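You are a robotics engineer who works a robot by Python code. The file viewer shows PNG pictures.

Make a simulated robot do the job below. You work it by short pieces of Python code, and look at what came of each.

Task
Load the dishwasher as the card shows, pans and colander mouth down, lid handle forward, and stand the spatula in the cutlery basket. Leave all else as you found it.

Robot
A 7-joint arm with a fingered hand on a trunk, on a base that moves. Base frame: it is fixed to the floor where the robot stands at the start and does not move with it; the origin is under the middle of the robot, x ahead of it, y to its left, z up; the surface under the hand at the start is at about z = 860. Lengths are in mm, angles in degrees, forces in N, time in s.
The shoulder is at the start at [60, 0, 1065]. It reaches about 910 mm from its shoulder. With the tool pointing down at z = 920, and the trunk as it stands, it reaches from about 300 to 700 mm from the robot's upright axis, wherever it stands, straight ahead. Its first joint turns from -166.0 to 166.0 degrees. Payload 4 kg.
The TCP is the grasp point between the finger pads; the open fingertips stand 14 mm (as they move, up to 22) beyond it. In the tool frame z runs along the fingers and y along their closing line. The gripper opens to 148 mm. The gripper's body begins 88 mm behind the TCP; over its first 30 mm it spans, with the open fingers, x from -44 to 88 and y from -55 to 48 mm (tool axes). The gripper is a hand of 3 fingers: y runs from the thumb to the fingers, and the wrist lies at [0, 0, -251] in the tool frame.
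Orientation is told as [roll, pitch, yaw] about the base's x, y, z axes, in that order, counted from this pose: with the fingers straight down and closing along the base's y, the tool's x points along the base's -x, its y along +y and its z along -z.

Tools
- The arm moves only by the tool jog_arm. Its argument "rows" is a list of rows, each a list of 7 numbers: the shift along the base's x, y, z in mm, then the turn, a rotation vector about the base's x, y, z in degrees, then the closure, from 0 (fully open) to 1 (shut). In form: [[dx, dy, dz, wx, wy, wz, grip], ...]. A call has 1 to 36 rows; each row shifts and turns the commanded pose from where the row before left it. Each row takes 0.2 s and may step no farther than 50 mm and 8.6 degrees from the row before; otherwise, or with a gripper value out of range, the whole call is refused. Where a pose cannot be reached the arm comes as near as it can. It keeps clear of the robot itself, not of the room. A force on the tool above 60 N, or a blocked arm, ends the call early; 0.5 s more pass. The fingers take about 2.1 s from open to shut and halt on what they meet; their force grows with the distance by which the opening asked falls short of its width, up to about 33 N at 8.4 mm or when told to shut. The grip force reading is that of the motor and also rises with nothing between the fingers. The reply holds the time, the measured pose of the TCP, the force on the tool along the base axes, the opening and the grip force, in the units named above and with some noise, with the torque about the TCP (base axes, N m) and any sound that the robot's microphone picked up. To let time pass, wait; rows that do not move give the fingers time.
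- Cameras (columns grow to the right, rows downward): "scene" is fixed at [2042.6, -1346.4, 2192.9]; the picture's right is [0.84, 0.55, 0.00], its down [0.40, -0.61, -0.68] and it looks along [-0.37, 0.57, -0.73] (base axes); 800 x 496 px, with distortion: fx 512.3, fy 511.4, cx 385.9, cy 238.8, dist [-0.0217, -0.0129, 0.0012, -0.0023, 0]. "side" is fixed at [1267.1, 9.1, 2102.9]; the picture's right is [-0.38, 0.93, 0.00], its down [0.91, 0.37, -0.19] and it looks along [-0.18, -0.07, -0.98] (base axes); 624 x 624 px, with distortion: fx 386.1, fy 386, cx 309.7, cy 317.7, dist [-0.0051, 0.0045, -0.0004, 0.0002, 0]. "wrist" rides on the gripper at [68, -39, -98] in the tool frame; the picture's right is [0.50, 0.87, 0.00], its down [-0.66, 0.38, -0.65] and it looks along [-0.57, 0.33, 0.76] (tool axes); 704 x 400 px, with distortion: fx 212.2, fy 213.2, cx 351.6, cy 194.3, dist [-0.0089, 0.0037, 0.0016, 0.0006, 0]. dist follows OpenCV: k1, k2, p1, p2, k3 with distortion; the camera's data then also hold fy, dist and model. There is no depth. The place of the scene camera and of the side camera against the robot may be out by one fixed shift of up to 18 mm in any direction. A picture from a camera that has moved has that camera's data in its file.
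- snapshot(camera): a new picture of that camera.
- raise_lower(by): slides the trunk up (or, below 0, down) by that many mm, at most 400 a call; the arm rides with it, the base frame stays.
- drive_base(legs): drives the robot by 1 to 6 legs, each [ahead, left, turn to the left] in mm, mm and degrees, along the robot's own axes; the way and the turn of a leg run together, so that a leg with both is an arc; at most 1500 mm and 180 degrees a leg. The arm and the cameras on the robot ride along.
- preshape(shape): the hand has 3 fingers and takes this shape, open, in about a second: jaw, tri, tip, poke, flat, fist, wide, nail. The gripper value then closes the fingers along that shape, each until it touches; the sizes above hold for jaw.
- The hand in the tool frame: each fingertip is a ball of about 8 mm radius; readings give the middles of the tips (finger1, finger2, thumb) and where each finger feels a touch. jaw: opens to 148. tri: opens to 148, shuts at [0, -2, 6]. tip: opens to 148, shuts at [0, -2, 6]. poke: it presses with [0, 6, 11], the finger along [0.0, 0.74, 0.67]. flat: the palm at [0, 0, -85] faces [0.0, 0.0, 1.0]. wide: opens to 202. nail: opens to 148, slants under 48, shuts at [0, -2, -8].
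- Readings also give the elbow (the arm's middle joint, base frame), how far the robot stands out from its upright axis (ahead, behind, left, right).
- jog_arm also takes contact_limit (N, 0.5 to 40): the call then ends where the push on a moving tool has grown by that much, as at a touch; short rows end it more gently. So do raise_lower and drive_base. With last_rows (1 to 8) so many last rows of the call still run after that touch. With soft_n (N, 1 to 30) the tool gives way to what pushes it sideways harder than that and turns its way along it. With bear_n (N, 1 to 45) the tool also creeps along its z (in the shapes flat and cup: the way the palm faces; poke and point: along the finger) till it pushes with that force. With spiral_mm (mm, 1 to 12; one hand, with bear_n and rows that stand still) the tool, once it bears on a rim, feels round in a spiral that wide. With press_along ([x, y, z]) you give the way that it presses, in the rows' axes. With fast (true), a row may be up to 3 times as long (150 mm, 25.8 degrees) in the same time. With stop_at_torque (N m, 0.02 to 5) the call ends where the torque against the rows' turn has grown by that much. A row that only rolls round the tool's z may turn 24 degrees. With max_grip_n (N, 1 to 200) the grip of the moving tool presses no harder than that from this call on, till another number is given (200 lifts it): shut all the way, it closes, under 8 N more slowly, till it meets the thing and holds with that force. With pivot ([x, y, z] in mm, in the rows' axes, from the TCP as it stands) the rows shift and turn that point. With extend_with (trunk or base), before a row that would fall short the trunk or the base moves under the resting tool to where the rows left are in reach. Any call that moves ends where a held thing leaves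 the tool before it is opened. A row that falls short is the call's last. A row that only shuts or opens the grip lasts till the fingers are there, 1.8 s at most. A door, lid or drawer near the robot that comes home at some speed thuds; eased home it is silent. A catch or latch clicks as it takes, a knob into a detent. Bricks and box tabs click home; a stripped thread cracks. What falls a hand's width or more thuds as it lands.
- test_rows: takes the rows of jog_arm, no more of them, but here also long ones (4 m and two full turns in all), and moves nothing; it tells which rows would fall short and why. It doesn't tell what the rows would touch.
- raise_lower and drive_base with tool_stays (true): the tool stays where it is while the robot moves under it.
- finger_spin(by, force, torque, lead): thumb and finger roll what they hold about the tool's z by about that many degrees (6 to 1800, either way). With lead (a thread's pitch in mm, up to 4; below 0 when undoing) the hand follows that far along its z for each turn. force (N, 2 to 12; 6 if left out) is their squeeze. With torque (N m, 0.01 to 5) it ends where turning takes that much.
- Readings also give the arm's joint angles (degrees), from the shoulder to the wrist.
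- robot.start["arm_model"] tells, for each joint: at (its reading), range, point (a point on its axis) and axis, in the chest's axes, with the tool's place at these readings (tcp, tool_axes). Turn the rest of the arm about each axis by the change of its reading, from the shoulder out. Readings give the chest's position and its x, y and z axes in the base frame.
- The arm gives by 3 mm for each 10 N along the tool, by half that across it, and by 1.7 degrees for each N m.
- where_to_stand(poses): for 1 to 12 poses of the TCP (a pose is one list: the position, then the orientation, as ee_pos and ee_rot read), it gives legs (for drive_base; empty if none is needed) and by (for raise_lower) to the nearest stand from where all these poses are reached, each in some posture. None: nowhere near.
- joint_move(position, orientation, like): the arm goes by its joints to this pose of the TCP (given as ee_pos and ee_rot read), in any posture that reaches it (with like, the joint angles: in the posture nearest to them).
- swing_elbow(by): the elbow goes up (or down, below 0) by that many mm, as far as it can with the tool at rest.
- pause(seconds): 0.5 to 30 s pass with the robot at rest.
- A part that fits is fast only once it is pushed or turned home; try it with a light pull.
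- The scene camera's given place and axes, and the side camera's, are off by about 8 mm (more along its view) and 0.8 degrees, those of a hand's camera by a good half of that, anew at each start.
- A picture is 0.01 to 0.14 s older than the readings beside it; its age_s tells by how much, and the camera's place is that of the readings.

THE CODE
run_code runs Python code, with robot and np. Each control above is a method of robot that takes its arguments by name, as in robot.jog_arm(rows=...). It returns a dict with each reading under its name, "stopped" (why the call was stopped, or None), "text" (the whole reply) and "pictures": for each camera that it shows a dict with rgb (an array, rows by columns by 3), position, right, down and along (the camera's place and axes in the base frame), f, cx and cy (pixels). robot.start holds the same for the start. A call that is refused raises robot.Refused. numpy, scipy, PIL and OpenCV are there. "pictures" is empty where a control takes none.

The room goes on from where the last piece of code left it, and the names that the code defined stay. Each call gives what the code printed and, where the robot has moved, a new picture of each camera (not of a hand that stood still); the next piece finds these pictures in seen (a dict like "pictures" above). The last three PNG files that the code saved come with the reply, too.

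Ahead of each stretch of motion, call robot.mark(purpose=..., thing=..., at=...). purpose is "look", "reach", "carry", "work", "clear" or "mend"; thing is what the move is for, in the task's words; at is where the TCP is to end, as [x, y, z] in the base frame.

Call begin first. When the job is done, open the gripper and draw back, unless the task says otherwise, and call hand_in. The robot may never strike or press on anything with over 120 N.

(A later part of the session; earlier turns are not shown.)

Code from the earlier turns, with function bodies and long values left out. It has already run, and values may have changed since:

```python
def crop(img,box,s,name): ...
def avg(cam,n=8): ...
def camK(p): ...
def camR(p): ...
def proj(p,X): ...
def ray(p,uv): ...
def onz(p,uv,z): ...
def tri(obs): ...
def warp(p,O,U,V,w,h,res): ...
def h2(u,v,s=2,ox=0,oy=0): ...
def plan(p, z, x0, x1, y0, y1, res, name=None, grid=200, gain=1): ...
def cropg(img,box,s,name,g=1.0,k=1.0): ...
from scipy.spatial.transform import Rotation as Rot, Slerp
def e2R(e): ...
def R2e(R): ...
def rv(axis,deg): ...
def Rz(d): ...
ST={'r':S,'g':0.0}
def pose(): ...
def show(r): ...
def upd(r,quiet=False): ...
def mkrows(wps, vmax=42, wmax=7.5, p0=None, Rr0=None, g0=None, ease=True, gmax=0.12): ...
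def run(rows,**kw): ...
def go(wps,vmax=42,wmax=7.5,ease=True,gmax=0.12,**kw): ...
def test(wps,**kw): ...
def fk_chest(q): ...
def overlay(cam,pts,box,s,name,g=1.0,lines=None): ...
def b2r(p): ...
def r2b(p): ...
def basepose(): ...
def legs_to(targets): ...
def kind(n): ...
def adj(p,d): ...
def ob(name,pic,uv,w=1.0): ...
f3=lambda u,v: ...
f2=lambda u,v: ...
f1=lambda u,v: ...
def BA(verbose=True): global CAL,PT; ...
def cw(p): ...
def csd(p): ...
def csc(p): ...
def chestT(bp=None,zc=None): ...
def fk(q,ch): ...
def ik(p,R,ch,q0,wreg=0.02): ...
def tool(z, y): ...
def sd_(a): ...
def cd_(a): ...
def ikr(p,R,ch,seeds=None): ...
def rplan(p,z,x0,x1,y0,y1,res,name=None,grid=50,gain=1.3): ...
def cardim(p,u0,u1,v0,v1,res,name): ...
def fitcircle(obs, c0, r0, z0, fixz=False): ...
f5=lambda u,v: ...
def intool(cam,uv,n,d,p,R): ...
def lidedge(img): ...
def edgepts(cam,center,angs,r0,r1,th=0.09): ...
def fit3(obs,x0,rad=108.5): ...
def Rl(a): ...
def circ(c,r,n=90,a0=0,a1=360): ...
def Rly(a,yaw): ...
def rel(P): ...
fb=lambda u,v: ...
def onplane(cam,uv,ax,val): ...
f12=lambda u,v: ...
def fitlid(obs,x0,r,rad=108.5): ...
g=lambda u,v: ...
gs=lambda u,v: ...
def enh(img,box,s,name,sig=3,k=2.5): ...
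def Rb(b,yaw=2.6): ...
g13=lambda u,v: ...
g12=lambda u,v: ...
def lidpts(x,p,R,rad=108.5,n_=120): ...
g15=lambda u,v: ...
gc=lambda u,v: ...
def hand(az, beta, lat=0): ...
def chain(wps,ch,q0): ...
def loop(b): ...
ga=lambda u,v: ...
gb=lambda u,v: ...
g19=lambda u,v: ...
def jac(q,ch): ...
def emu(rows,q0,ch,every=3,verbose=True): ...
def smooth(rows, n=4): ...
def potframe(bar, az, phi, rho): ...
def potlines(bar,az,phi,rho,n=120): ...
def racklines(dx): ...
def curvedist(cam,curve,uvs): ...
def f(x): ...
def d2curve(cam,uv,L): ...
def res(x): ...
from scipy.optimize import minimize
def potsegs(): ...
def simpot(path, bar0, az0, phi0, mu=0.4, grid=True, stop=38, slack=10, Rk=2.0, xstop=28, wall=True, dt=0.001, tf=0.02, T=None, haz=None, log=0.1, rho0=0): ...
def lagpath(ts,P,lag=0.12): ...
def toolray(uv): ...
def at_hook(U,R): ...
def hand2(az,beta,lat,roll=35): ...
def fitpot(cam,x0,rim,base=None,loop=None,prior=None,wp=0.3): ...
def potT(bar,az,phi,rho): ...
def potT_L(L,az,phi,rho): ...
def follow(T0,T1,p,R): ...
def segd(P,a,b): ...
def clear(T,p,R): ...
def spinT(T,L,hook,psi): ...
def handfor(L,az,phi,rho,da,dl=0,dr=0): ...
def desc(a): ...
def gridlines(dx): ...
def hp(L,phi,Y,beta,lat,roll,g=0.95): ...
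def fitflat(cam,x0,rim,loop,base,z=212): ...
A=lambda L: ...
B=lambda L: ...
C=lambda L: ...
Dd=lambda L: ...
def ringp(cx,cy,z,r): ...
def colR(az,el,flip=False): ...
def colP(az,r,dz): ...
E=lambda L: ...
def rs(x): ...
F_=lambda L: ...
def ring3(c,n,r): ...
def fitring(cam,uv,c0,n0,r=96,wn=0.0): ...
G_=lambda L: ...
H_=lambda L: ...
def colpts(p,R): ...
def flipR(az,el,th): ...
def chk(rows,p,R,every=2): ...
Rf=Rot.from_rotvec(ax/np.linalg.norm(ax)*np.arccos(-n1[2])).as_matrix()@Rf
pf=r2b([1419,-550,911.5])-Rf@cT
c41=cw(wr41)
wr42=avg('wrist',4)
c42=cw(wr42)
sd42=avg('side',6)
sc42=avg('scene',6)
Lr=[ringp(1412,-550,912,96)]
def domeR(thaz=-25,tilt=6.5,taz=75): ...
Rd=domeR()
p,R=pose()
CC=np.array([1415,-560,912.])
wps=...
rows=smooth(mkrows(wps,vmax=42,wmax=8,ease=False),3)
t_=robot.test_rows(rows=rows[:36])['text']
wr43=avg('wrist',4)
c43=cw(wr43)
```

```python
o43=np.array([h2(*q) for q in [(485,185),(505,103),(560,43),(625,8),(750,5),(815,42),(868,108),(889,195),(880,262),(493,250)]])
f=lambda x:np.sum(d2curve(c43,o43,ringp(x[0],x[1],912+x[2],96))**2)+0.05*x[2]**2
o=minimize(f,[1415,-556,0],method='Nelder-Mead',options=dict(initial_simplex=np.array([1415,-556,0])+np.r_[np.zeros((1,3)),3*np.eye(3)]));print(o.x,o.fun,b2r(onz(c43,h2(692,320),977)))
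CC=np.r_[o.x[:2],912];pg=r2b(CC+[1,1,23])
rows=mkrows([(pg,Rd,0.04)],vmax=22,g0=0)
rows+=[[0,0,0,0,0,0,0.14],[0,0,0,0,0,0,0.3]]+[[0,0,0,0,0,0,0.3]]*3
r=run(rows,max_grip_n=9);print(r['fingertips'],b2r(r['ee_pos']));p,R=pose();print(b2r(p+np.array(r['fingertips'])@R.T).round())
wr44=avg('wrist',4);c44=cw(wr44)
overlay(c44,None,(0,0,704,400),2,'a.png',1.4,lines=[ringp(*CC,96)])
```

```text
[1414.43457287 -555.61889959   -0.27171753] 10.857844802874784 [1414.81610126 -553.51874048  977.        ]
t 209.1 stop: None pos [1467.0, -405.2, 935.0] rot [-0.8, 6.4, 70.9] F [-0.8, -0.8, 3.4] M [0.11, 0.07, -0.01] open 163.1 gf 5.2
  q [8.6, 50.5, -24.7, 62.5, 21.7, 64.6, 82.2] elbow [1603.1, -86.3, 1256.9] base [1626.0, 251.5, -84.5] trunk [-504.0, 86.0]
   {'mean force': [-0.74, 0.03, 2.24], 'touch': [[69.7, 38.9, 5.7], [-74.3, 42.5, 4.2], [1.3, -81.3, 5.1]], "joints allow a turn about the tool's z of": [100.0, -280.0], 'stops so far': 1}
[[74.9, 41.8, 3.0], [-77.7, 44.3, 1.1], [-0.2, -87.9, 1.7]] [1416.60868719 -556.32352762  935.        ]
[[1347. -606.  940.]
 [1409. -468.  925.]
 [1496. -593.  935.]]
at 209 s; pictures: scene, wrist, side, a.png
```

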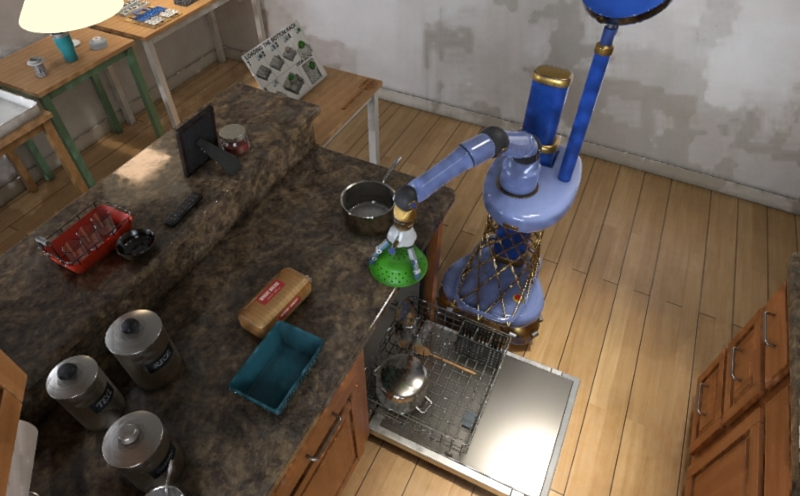

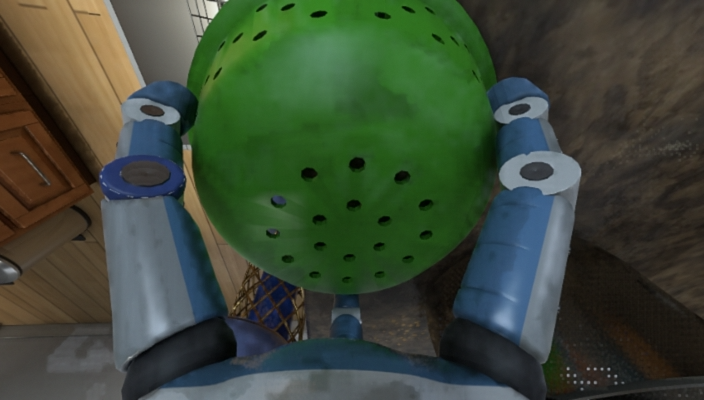

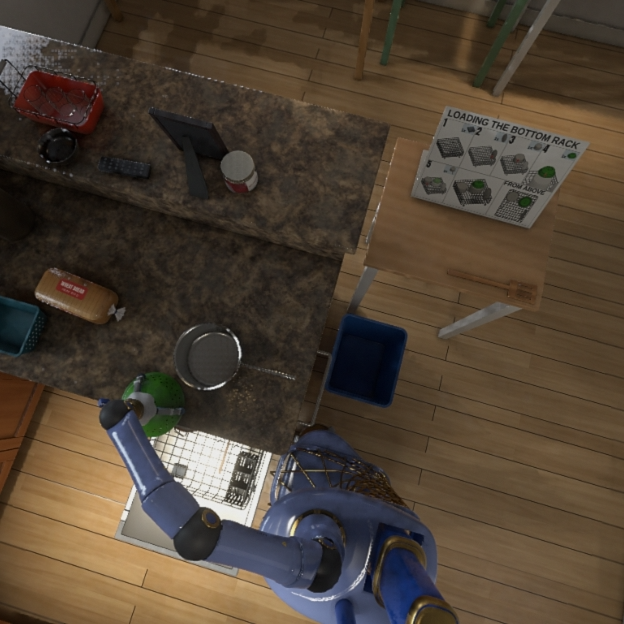

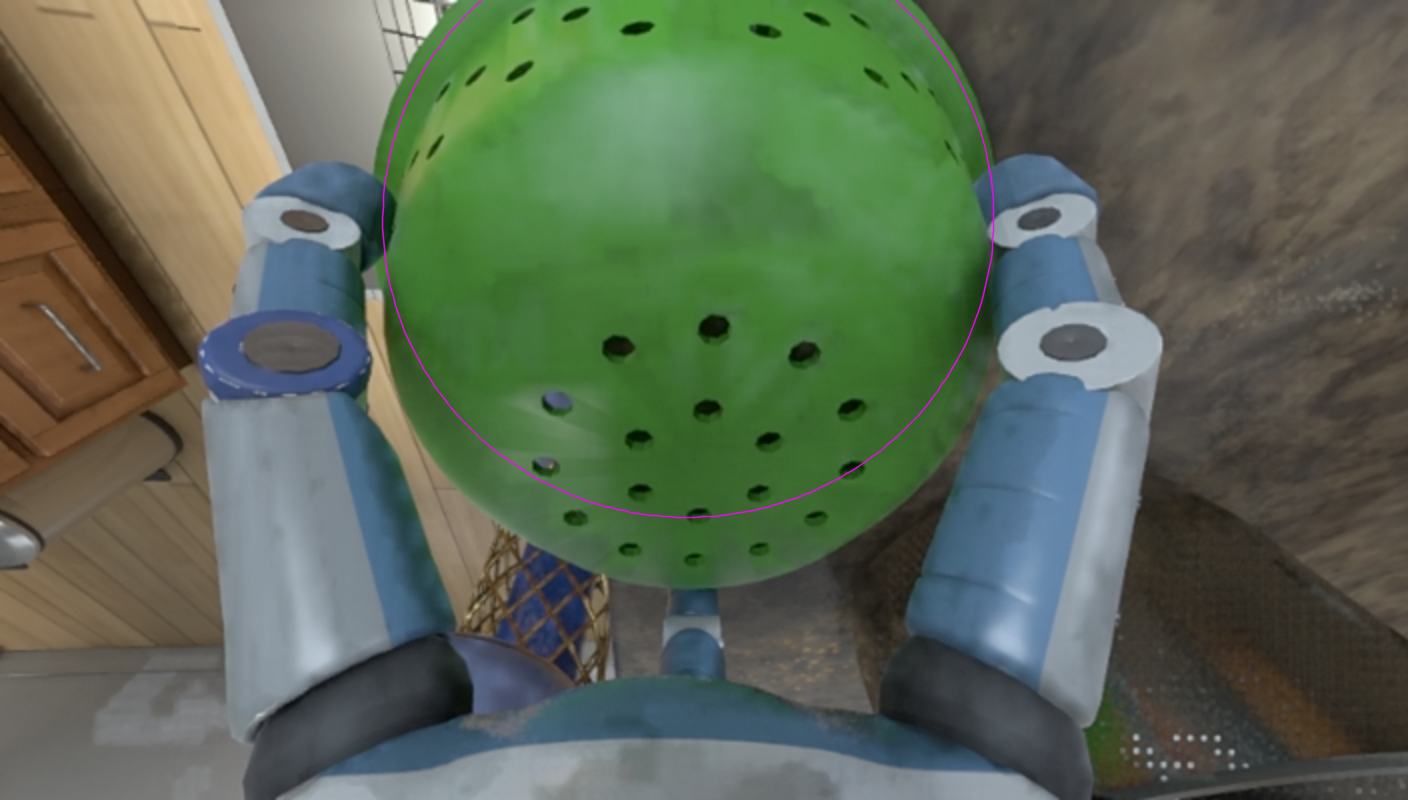

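```python
robot.mark(purpose='carry',thing='colander',at=r2b([1469,-632,350]).tolist())
r=run([[0,0,4,0,0,0,0.3],[0,0,9,0,0,0,0.3],[0,0,12,0,0,0,0.3]]);print(r['fingertips'])
wr45=avg('wrist',4);c45=cw(wr45);p,R=pose();sc45=avg('scene',4)
overlay(c45,None,(0,0,704,400),2,'a.png',1.4,lines=[ringp(CC[0],CC[1],937,96)]);overlay(csc(sc45),None,(330,190,480,310),6,'c.png',1.3,lines=[ringp(CC[0],CC[1],937,96)])
```

```text
t 210.4 stop: stopped in row 3: the held thing left the tool; the commanded pose is now the measured one pos [1467.6, -403.6, 959.3] rot [-1.2, 6.5, 71.0] F [0.9, 0.4, 5.5] M [0.08, -0.07, 0.01] open 145.1 gf 6.1
  q [8.9, 49.0, -25.0, 60.8, 21.4, 67.6, 82.6] elbow [1599.9, -86.7, 1262.6] base [1626.0, 251.4, -84.5] trunk [-505.0, 85.0]
   {'touch': [[60.9, 34.8, 9.5], [-64.1, 36.6, 10.0], [0.1, -76.3, 8.1]], "joints allow a turn about the tool's z of": [100.0, -280.0], 'stops so far': 1, 'stopped in row 3': 'the held thing left the tool; the commanded pose is now the measured one'}
time_s: 210.4
ee_pos: [1467.6, -403.6, 959.3]
ee_rot: [-1.2, 6.5, 71.0]
wrist_force: [0.9, 0.4, 5.5]
moment: [0.08, -0.07, 0.01]
opening: 145.1
grip_force: 6.1
shape: wide
fingertips: [[65.8, 38.0, 6.8], [-68.7, 38.9, 6.9], [0.1, -80.8, 5.1]]
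touch: [[60.9, 34.8, 9.5], [-64.1, 36.6, 10.0], [0.1, -76.3, 8.1]]
joint angles: [8.9, 49.0, -25.0, 60.8, 21.4, 67.6, 82.6]
elbow: [1599.9, -86.7, 1262.6]
joints allow a turn about the tool's z of: [100.0, -280.0]
trunk travel left (down, up): [-505.0, 85.0]
robot x, y, heading: [1626.0, 251.4, -84.5]
stands out: [732.0, 328.0, 312.0, 306.0]
chest position: [1624.8, 252.9, 1069.0]
chest axes: [[0.0974, -0.9952, 0.0002], [0.9952, 0.0974, -0.0001], [0.0001, 0.0002, 1.0]]
stops so far: 1
stopped in row 3: the held thing left the tool; the commanded pose is now the measured one
[[65.8, 38.0, 6.8], [-68.7, 38.9, 6.9], [0.1, -80.8, 5.1]]
at 210 s; pictures: scene, wrist, side, a.png, c.png
```

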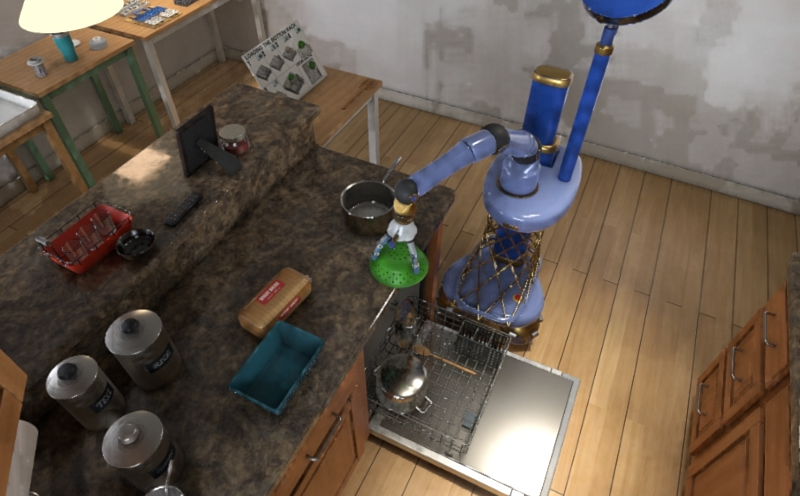

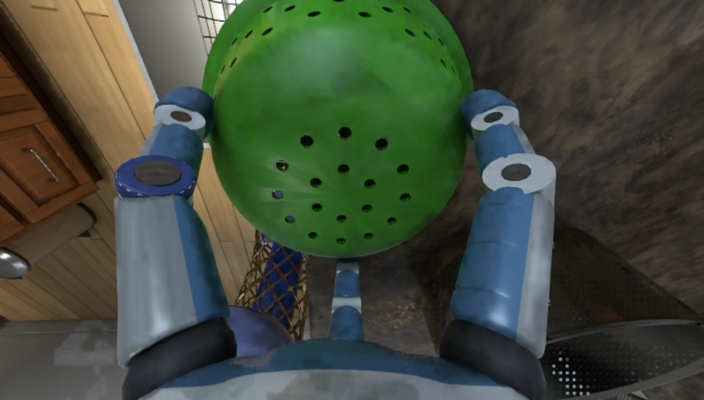

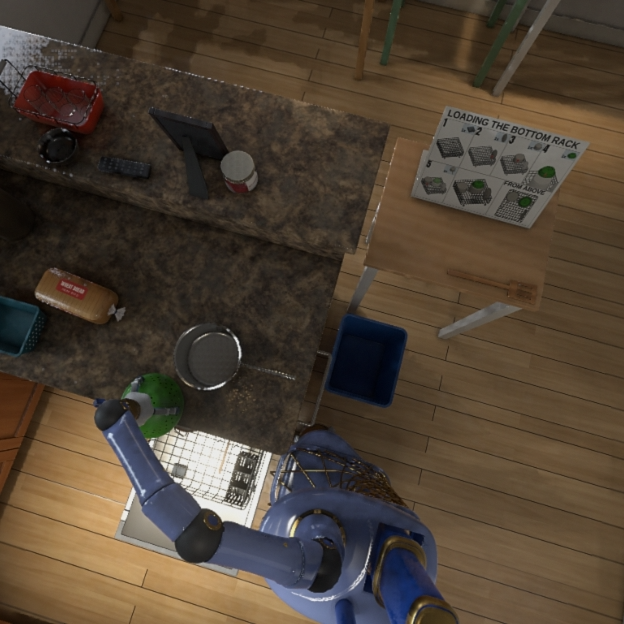

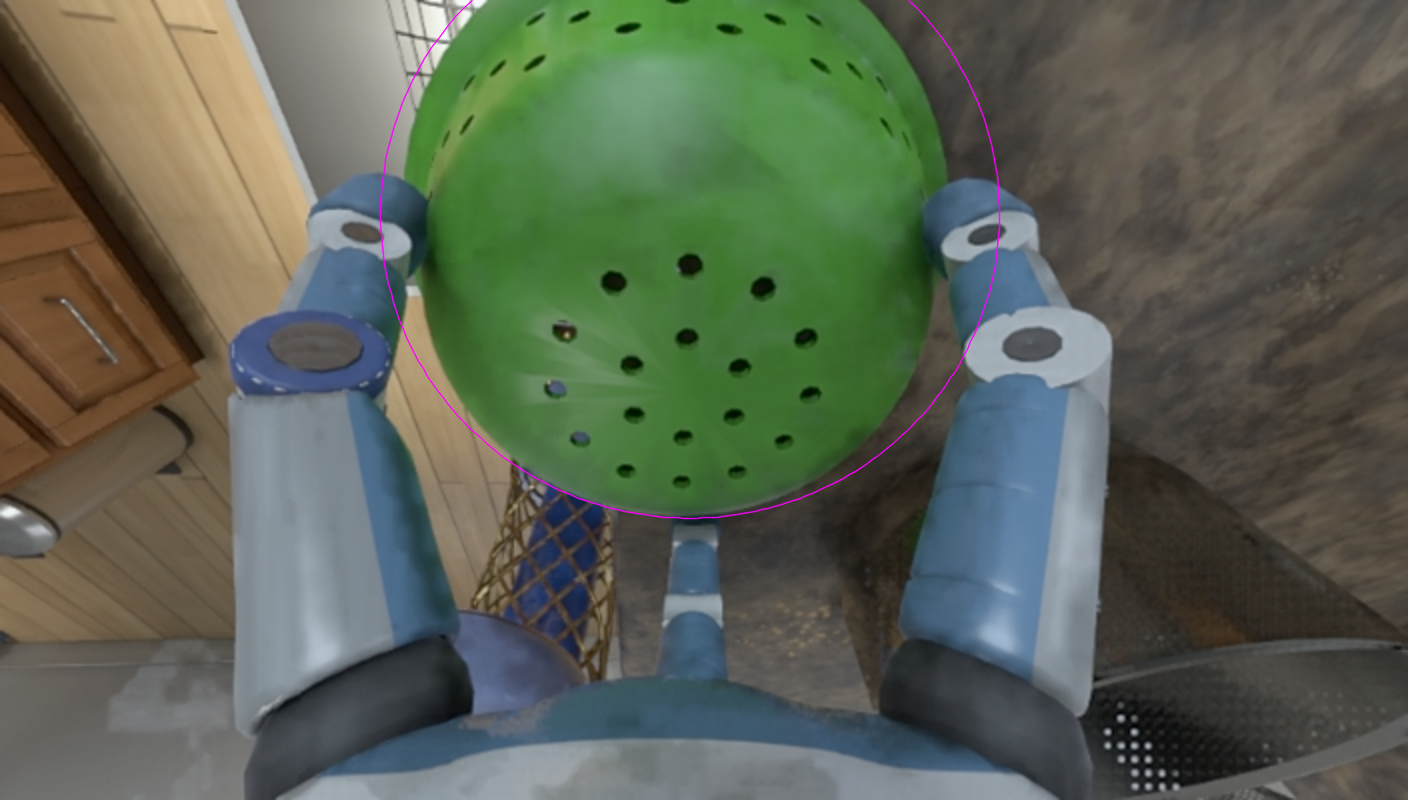

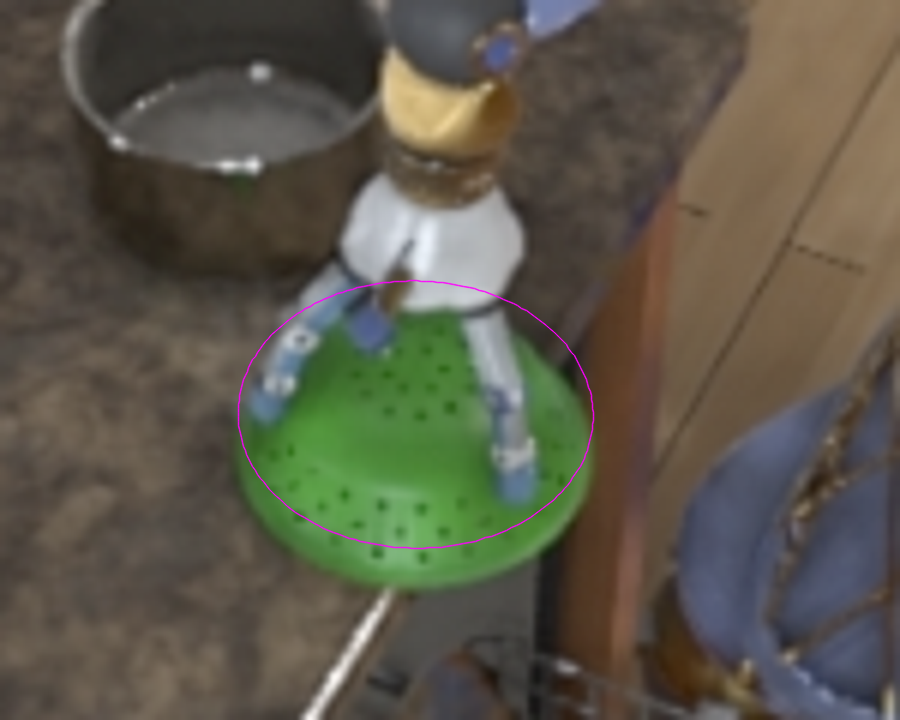

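```python
o45=np.array([h2(*q) for q in [(478,3),(435,60),(410,130),(406,175),(862,5),(905,60),(935,125),(946,175)]])
f=lambda x:np.sum(d2curve(c45,o45,ringp(x[0],x[1],912,96))**2)
o=minimize(f,[1415,-556],method='Nelder-Mead',options=dict(initial_simplex=np.array([1415,-556])+np.r_[np.zeros((1,2)),3*np.eye(2)]));print(o.x,o.fun,b2r(onz(c45,h2(685,388),977)))
CC=np.r_[o.x,912]
AZ=12;Rc=colR(AZ,-30)
p,R=pose()
wA=[(r2b([1425,-556,1015]),R,0.0)]
wps=[(r2b([1540,-550,1045]),flipR(0,55,140),0.3),(r2b([1610,-535,985]),flipR(8,15,70),0.55),(colP(AZ,165,-48),flipR(AZ,-22,10),0.65),(colP(AZ,118,-32),Rc,0.65)]
print([np.degrees(Rot.from_matrix(a_[1]@b_[1].T).magnitude()).round() for a_,b_ in zip(wA+wps,wps)])
rows=smooth(mkrows(wps,vmax=42,wmax=8.2,ease=False,p0=wA[0][0],Rr0=R,g0=0),3);print(len(rows))
q=emu(mkrows(wA),ST['r']['joint angles'],chestT(),10);q=emu(rows,q,chestT(),3)
```

```text
[1419.81044308 -559.62250762] 4.543726529006122 [1418.96875781 -558.77527488  977.        ]
[np.float64(74.0), np.float64(84.0), np.float64(69.0), np.float64(13.0)]
32
0 [1417. -554.  970.] q [  9.  48. -25.  60.  21.  69.  83.] elb [1583. -246. 1268.] d 608.0 err 0.0
3 [1423. -555. 1015.] q [  9.  47. -26.  55.  20.  76.  85.] elb [1584. -241. 1276.] d 620.0 err 0.0
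0 [1428. -555. 1018.] q [  8.  47. -26.  54.  19.  76.  84.] elb [1588. -241. 1275.] d 621.0 err 0.0
3 [1466. -554. 1033.] q [ -0.  47. -27.  52.   9.  80.  75.] elb [1624. -247. 1275.] d 625.0 err 0.0
6 [1504. -552. 1042.] q [ -9.  46. -28.  55.  -3.  80.  63.] elb [1666. -243. 1279.] d 620.0 err 0.0
9 [1535. -550. 1045.] q [-18.  45. -29.  61. -15.  77.  53.] elb [1706. -232. 1285.] d 605.0 err 0.0
12 [1563. -546. 1039.] q [-24.  49. -29.  61. -25.  81.  41.] elb [1738. -237. 1265.] d 606.0 err 0.0
15 [1588. -541. 1023.] q [-30.  54. -28.  64. -34.  83.  30.] elb [1771. -238. 1243.] d 599.0 err 0.0
18 [1604. -537. 1000.] q [-36.  57. -28.  71. -45.  80.  21.] elb [1802. -231. 1228.] d 579.0 err 0.0
21 [1607. -533.  969.] q [-38.  63. -28.  74. -52.  81.  10.] elb [1822. -237. 1192.] d 571.0 err 0.0
24 [1602. -529.  917.] q [-37.  78. -28.  67. -57.  89.  -3.] elb [1829. -258. 1110.] d 592.0 err 0.0
27 [1588. -526.  873.] q [-36.  90. -29.  61. -63.  93. -17.] elb [1822. -263. 1036.] d 605.0 err 0.0
30 [1545. -532.  876.] q [-32.  97. -33.  61. -70.  95. -30.] elb [1798. -270.  999.] d 606.0 err 0.0
31 [1533. -534.  880.] q [-31.  97. -34.  60. -71.  95. -32.] elb [1791. -273.  996.] d 607.0 err 0.0
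at 210 s; pictures: none, as the robot has not moved
```

```python
robot.mark(purpose='mend',thing='colander',at=colP(AZ,118,-32).tolist())
r=run([[0,0,0,0,0,0,0.15]]+mkrows([(r2b([1422,-556,1012]),R,0.15)],vmax=30,g0=0.15))
r=upd(robot.preshape(shape='jaw'),True);ST['g']=0
rows=smooth(mkrows(wps,vmax=42,wmax=8.2,ease=False),3);t_=robot.test_rows(rows=rows[:36])['text'];print(len(rows),t_)
if 'every row' in t_: r=run(rows)
wr46=avg('wrist',4);c46=cw(wr46)
overlay(c46,None,(0,0,704,400),2,'a.png',1.6,lines=[ringp(*CC,96)])
```

```text
t 213.3 stop: None pos [1469.9, -405.4, 1010.2] rot [-1.0, 6.6, 70.8] F [0.6, 0.1, 0.8] M [0.0, 0.01, 0.02] open 170.2 gf 0.0
  q [9.0, 47.1, -25.6, 55.1, 20.4, 74.8, 84.3] elbow [1600.5, -74.2, 1274.5] base [1626.0, 251.5, -84.5] trunk [-505.0, 85.0]
   {"joints allow a turn about the tool's z of": [100.0, -280.0], 'stops so far': 1}
32 every row is in reach
fingertips at the last pose, as now bent (base frame): [[1536.0, -313.0, 847.0], [1581.0, -448.0, 846.0], [1617.0, -361.0, 954.0]]
t 221.1 stop: None pos [1583.3, -371.7, 879.0] rot [-119.7, 0.3, -72.0] F [-0.7, 0.3, -0.7] M [-0.01, 0.02, 0.01] open 52.2 gf 0.0
  q [-30.9, 97.6, -34.3, 59.7, -70.3, 95.4, -32.9] elbow [1809.9, -84.3, 997.0] base [1626.0, 251.5, -84.5] trunk [-505.0, 85.0]
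   {"joints allow a turn about the tool's z of": [220.0, -140.0], 'stops so far': 1}
at 221 s; pictures: scene, wrist, side, a.png
```

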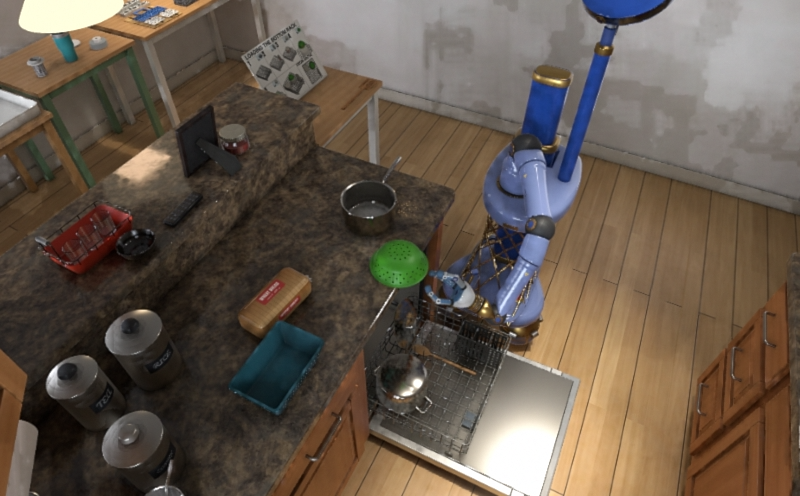

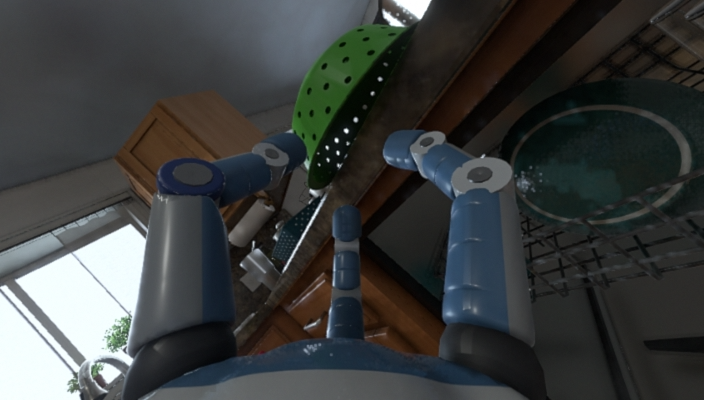

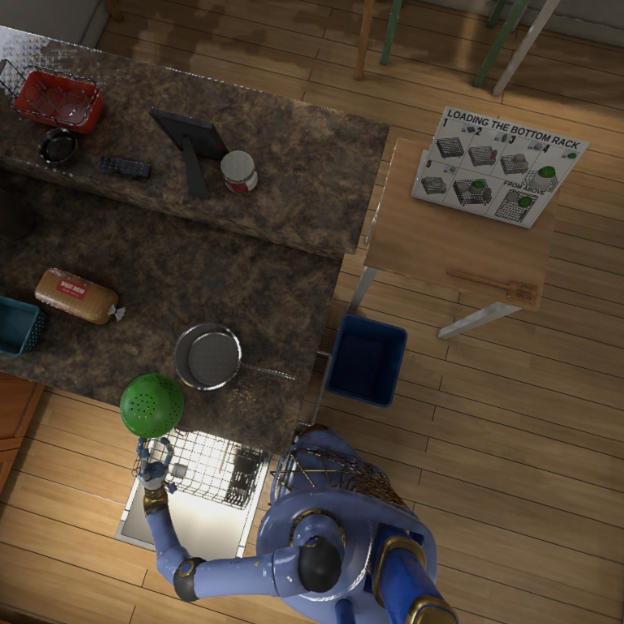

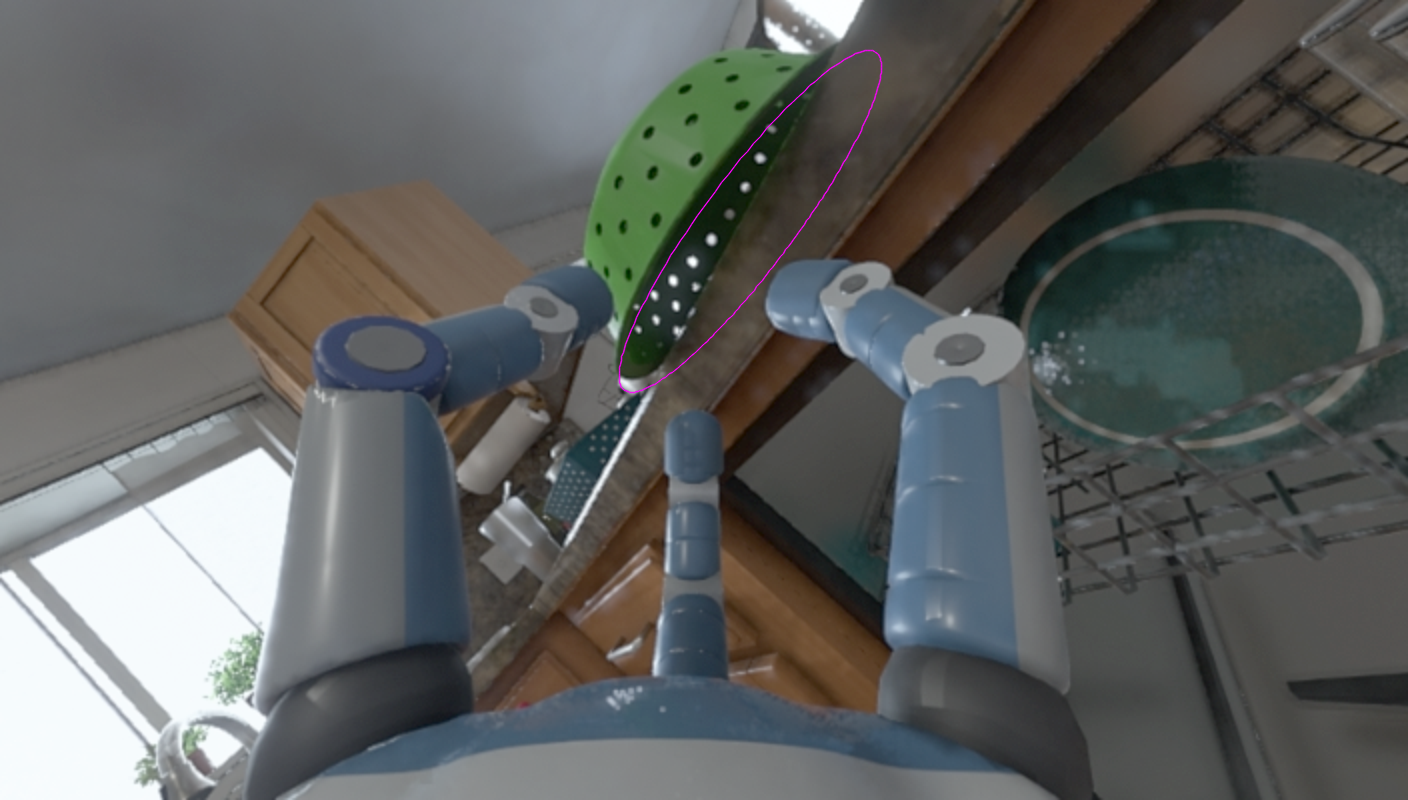

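```python
robot.mark(purpose='reach',thing='colander',at=colP(AZ,81.5,9.5).tolist())
rows=mkrows([(colP(AZ,93,-14),Rc,0.66),(colP(AZ,81.5,9.5),Rc,0.70)],vmax=12)
rows+=[[0,0,0,0,0,0,0.84],[0,0,0,0,0,0,1]]+[[0,0,0,0,0,0,1]]*2
r=run(rows,max_grip_n=12);print(r['fingertips'],b2r(r['ee_pos']),b2r(colP(AZ,81.5,9.5)))
wr47=avg('wrist',4);c47=cw(wr47)
overlay(c47,None,(200,0,520,260),4,'a.png',1.7,lines=[ringp(*CC,96)])
```

```text
t 224.8 stop: None pos [1548.3, -383.8, 922.8] rot [-120.2, -0.5, -72.0] F [-0.7, 0.6, 1.1] M [-0.01, 0.13, -0.05] open 8.7 gf 4.9
  q [-29.7, 92.0, -37.3, 67.0, -72.7, 90.5, -30.5] elbow [1807.6, -93.2, 1028.8] base [1626.0, 251.5, -84.5] trunk [-505.0, 85.0]
   {'mean force': [-0.38, -0.11, -0.09], 'touch': [None, [-21.1, 4.1, -6.8], [0.0, -11.6, 9.5]], "joints allow a turn about the tool's z of": [210.0, -140.0], 'stops so far': 1}
[[6.3, 2.7, 5.0], [-5.8, 2.9, 5.6], [0.1, -17.7, 4.9]] [1499.7002264  -543.53892312  922.8       ] [1499.52947254 -542.67770482  921.5       ]
at 225 s; pictures: scene, wrist, side, a.png
```

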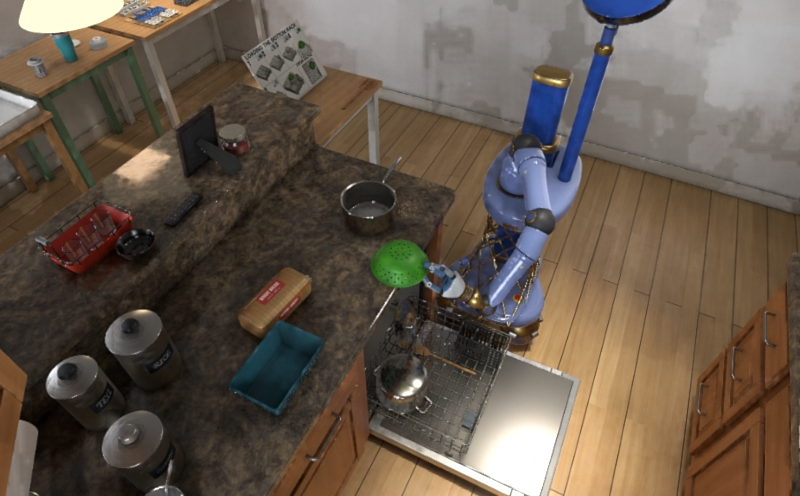

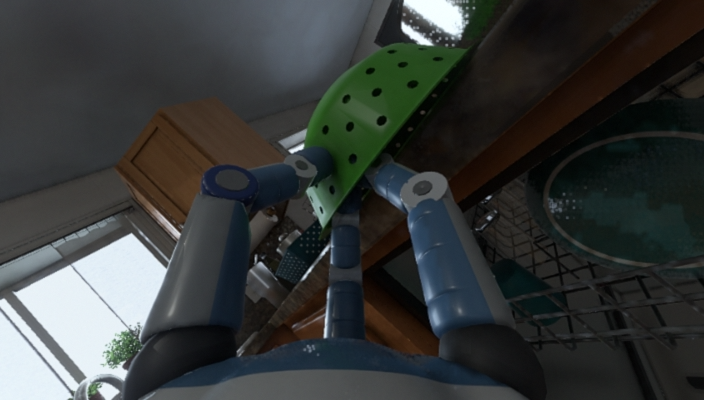

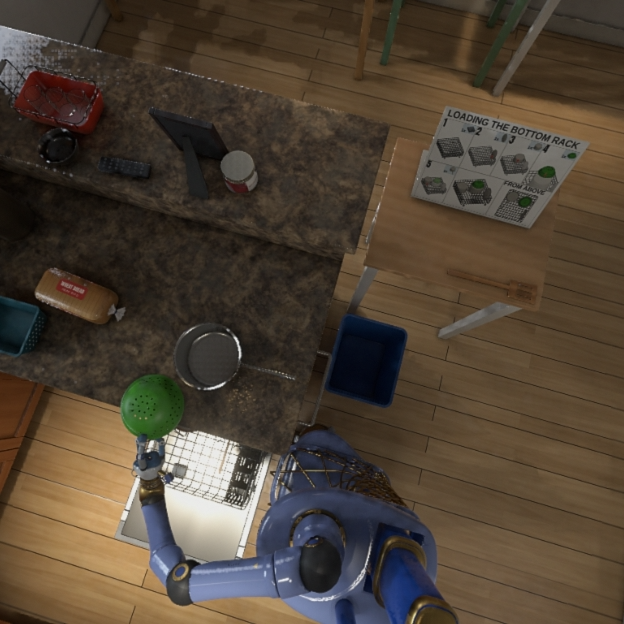

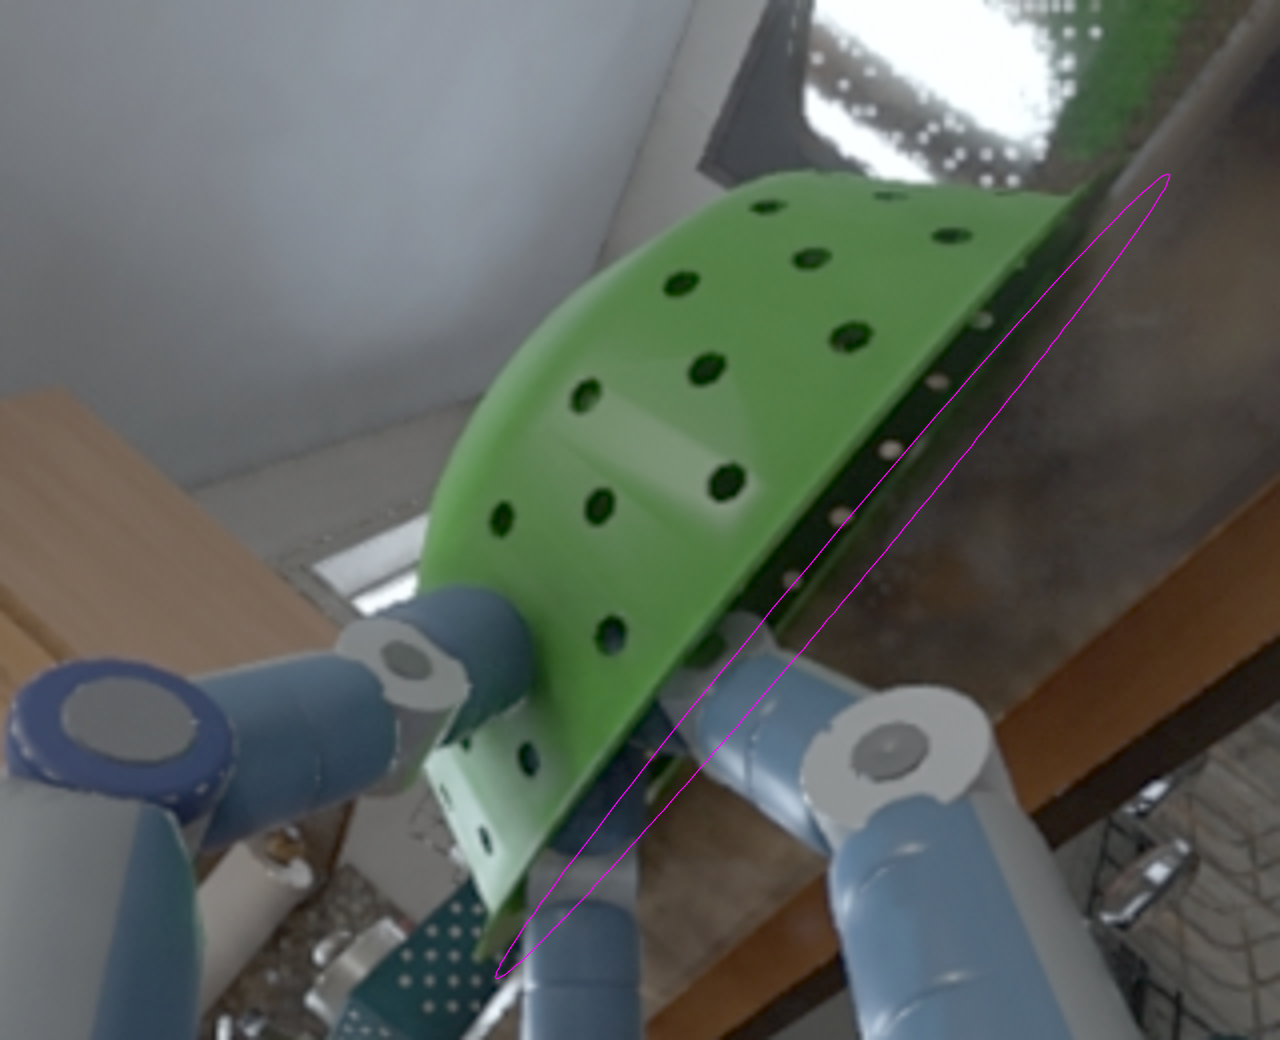

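```python
robot.mark(purpose='carry',thing='colander',at=r2b([1535,-585,440]).tolist())
r=go([(colP(AZ,73,50),Rc,1),(colP(AZ,56,92),Rc,1),(colP(AZ,60,125),Rc,1)],vmax=18,max_grip_n=16);print(r['fingertips'])
wr48=avg('wrist',4);c48=cw(wr48);sc48=avg('scene',4)
overlay(c48,None,(200,0,520,260),4,'a.png',1.5);overlay(csc(sc48),None,(330,180,480,300),6,'c.png',1.3)
```

```text
t 226.9 stop: None pos [1527.3, -390.8, 1036.1] rot [-119.9, 0.1, -71.9] F [-0.7, 0.7, -0.5] M [-0.02, -0.09, -0.03] open 5.8 gf 13.9
  q [-32.8, 77.2, -42.9, 81.6, -78.2, 83.0, -31.5] elbow [1819.6, -86.6, 1118.1] base [1626.0, 251.5, -84.5] trunk [-505.0, 85.0]
   {'touch': [None, None, [0.5, -7.2, 4.2]], "joints allow a turn about the tool's z of": [210.0, -140.0], 'stops so far': 1}
[[4.9, 1.0, 4.8], [-4.4, 1.1, 5.6], [0.0, -12.8, 5.7]]
at 227 s; pictures: scene, wrist, side, a.png, c.png
```

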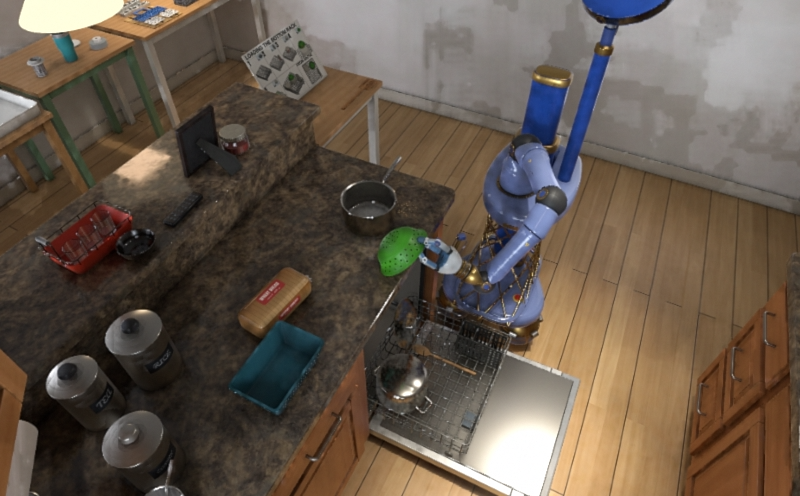

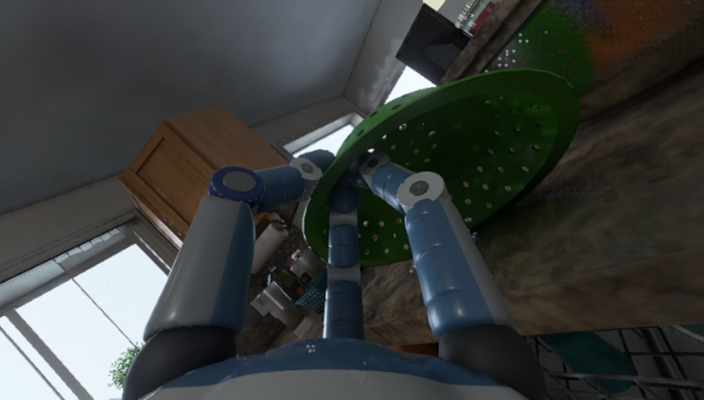

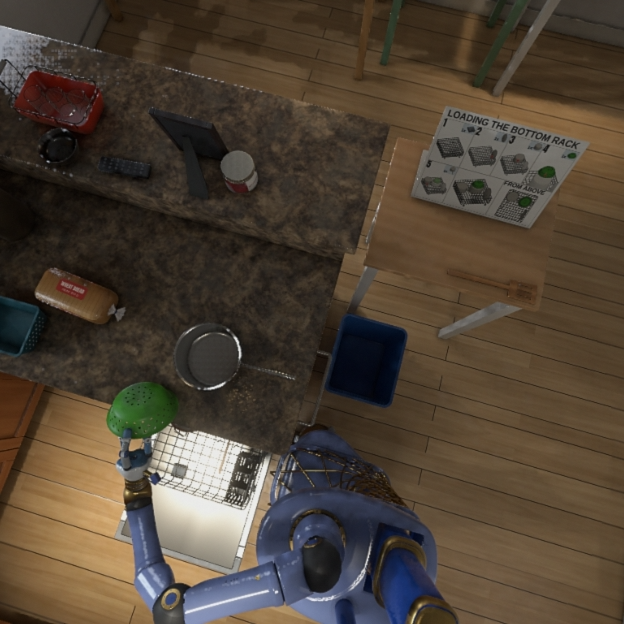

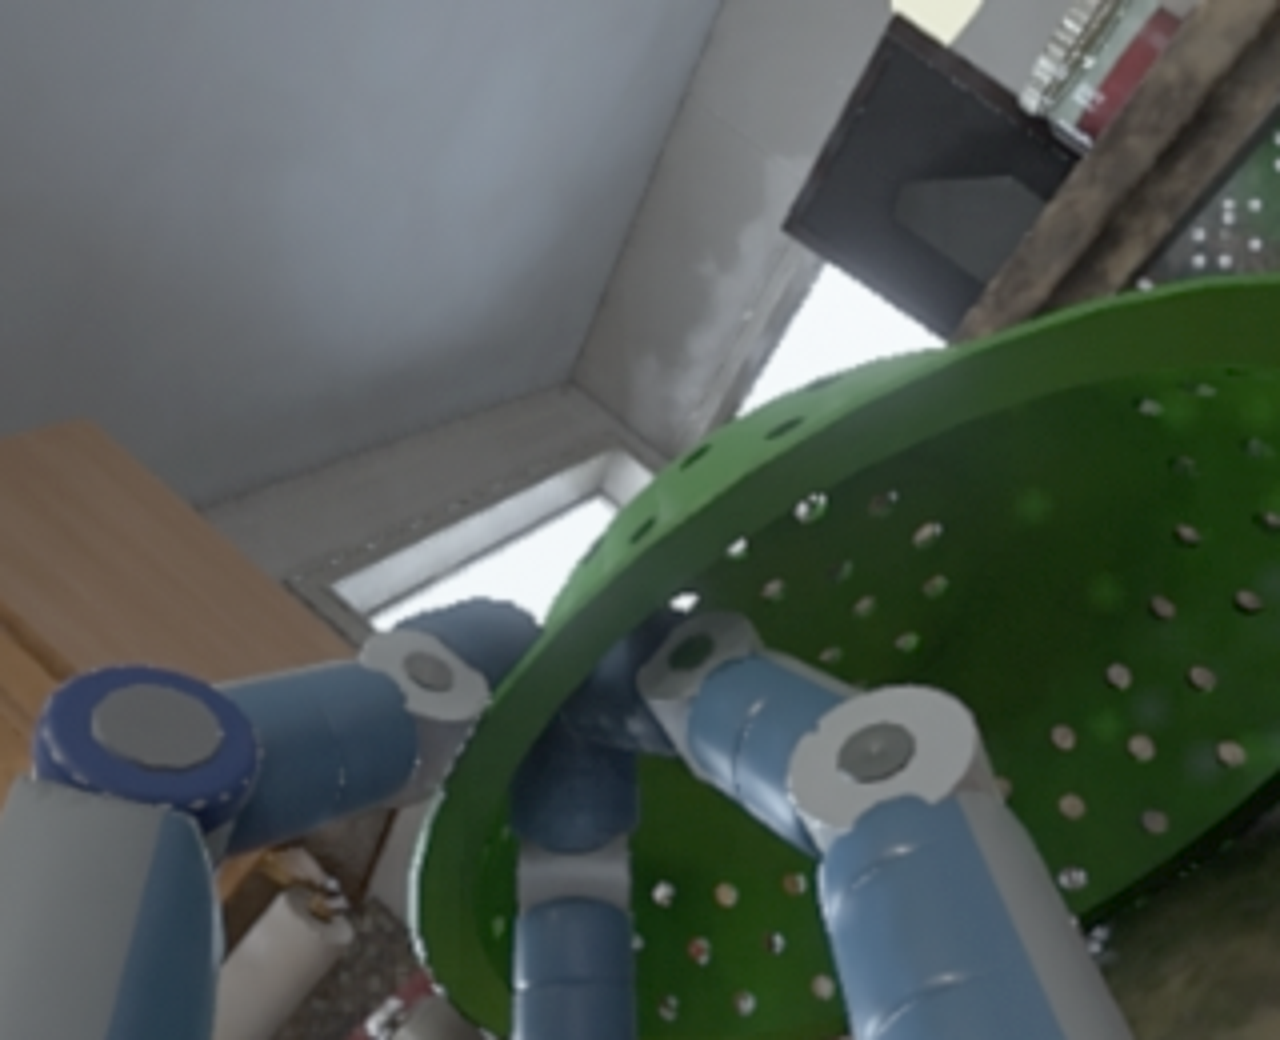

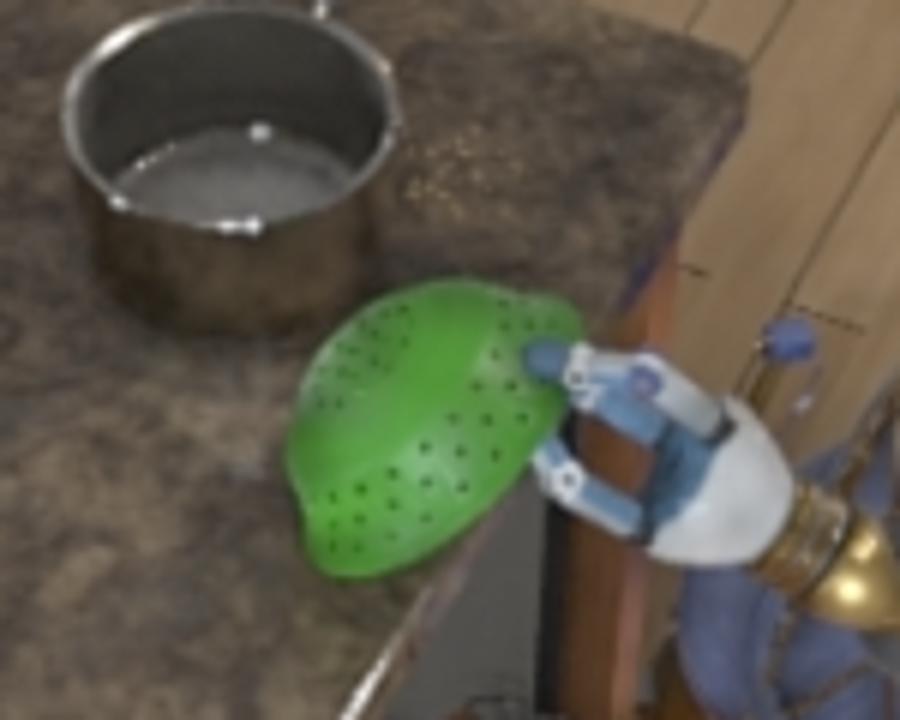

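```python
overlay(c48,None,(280,40,600,290),4,'a.png',2.0)
```

```text
at 227 s; pictures: a.png
```

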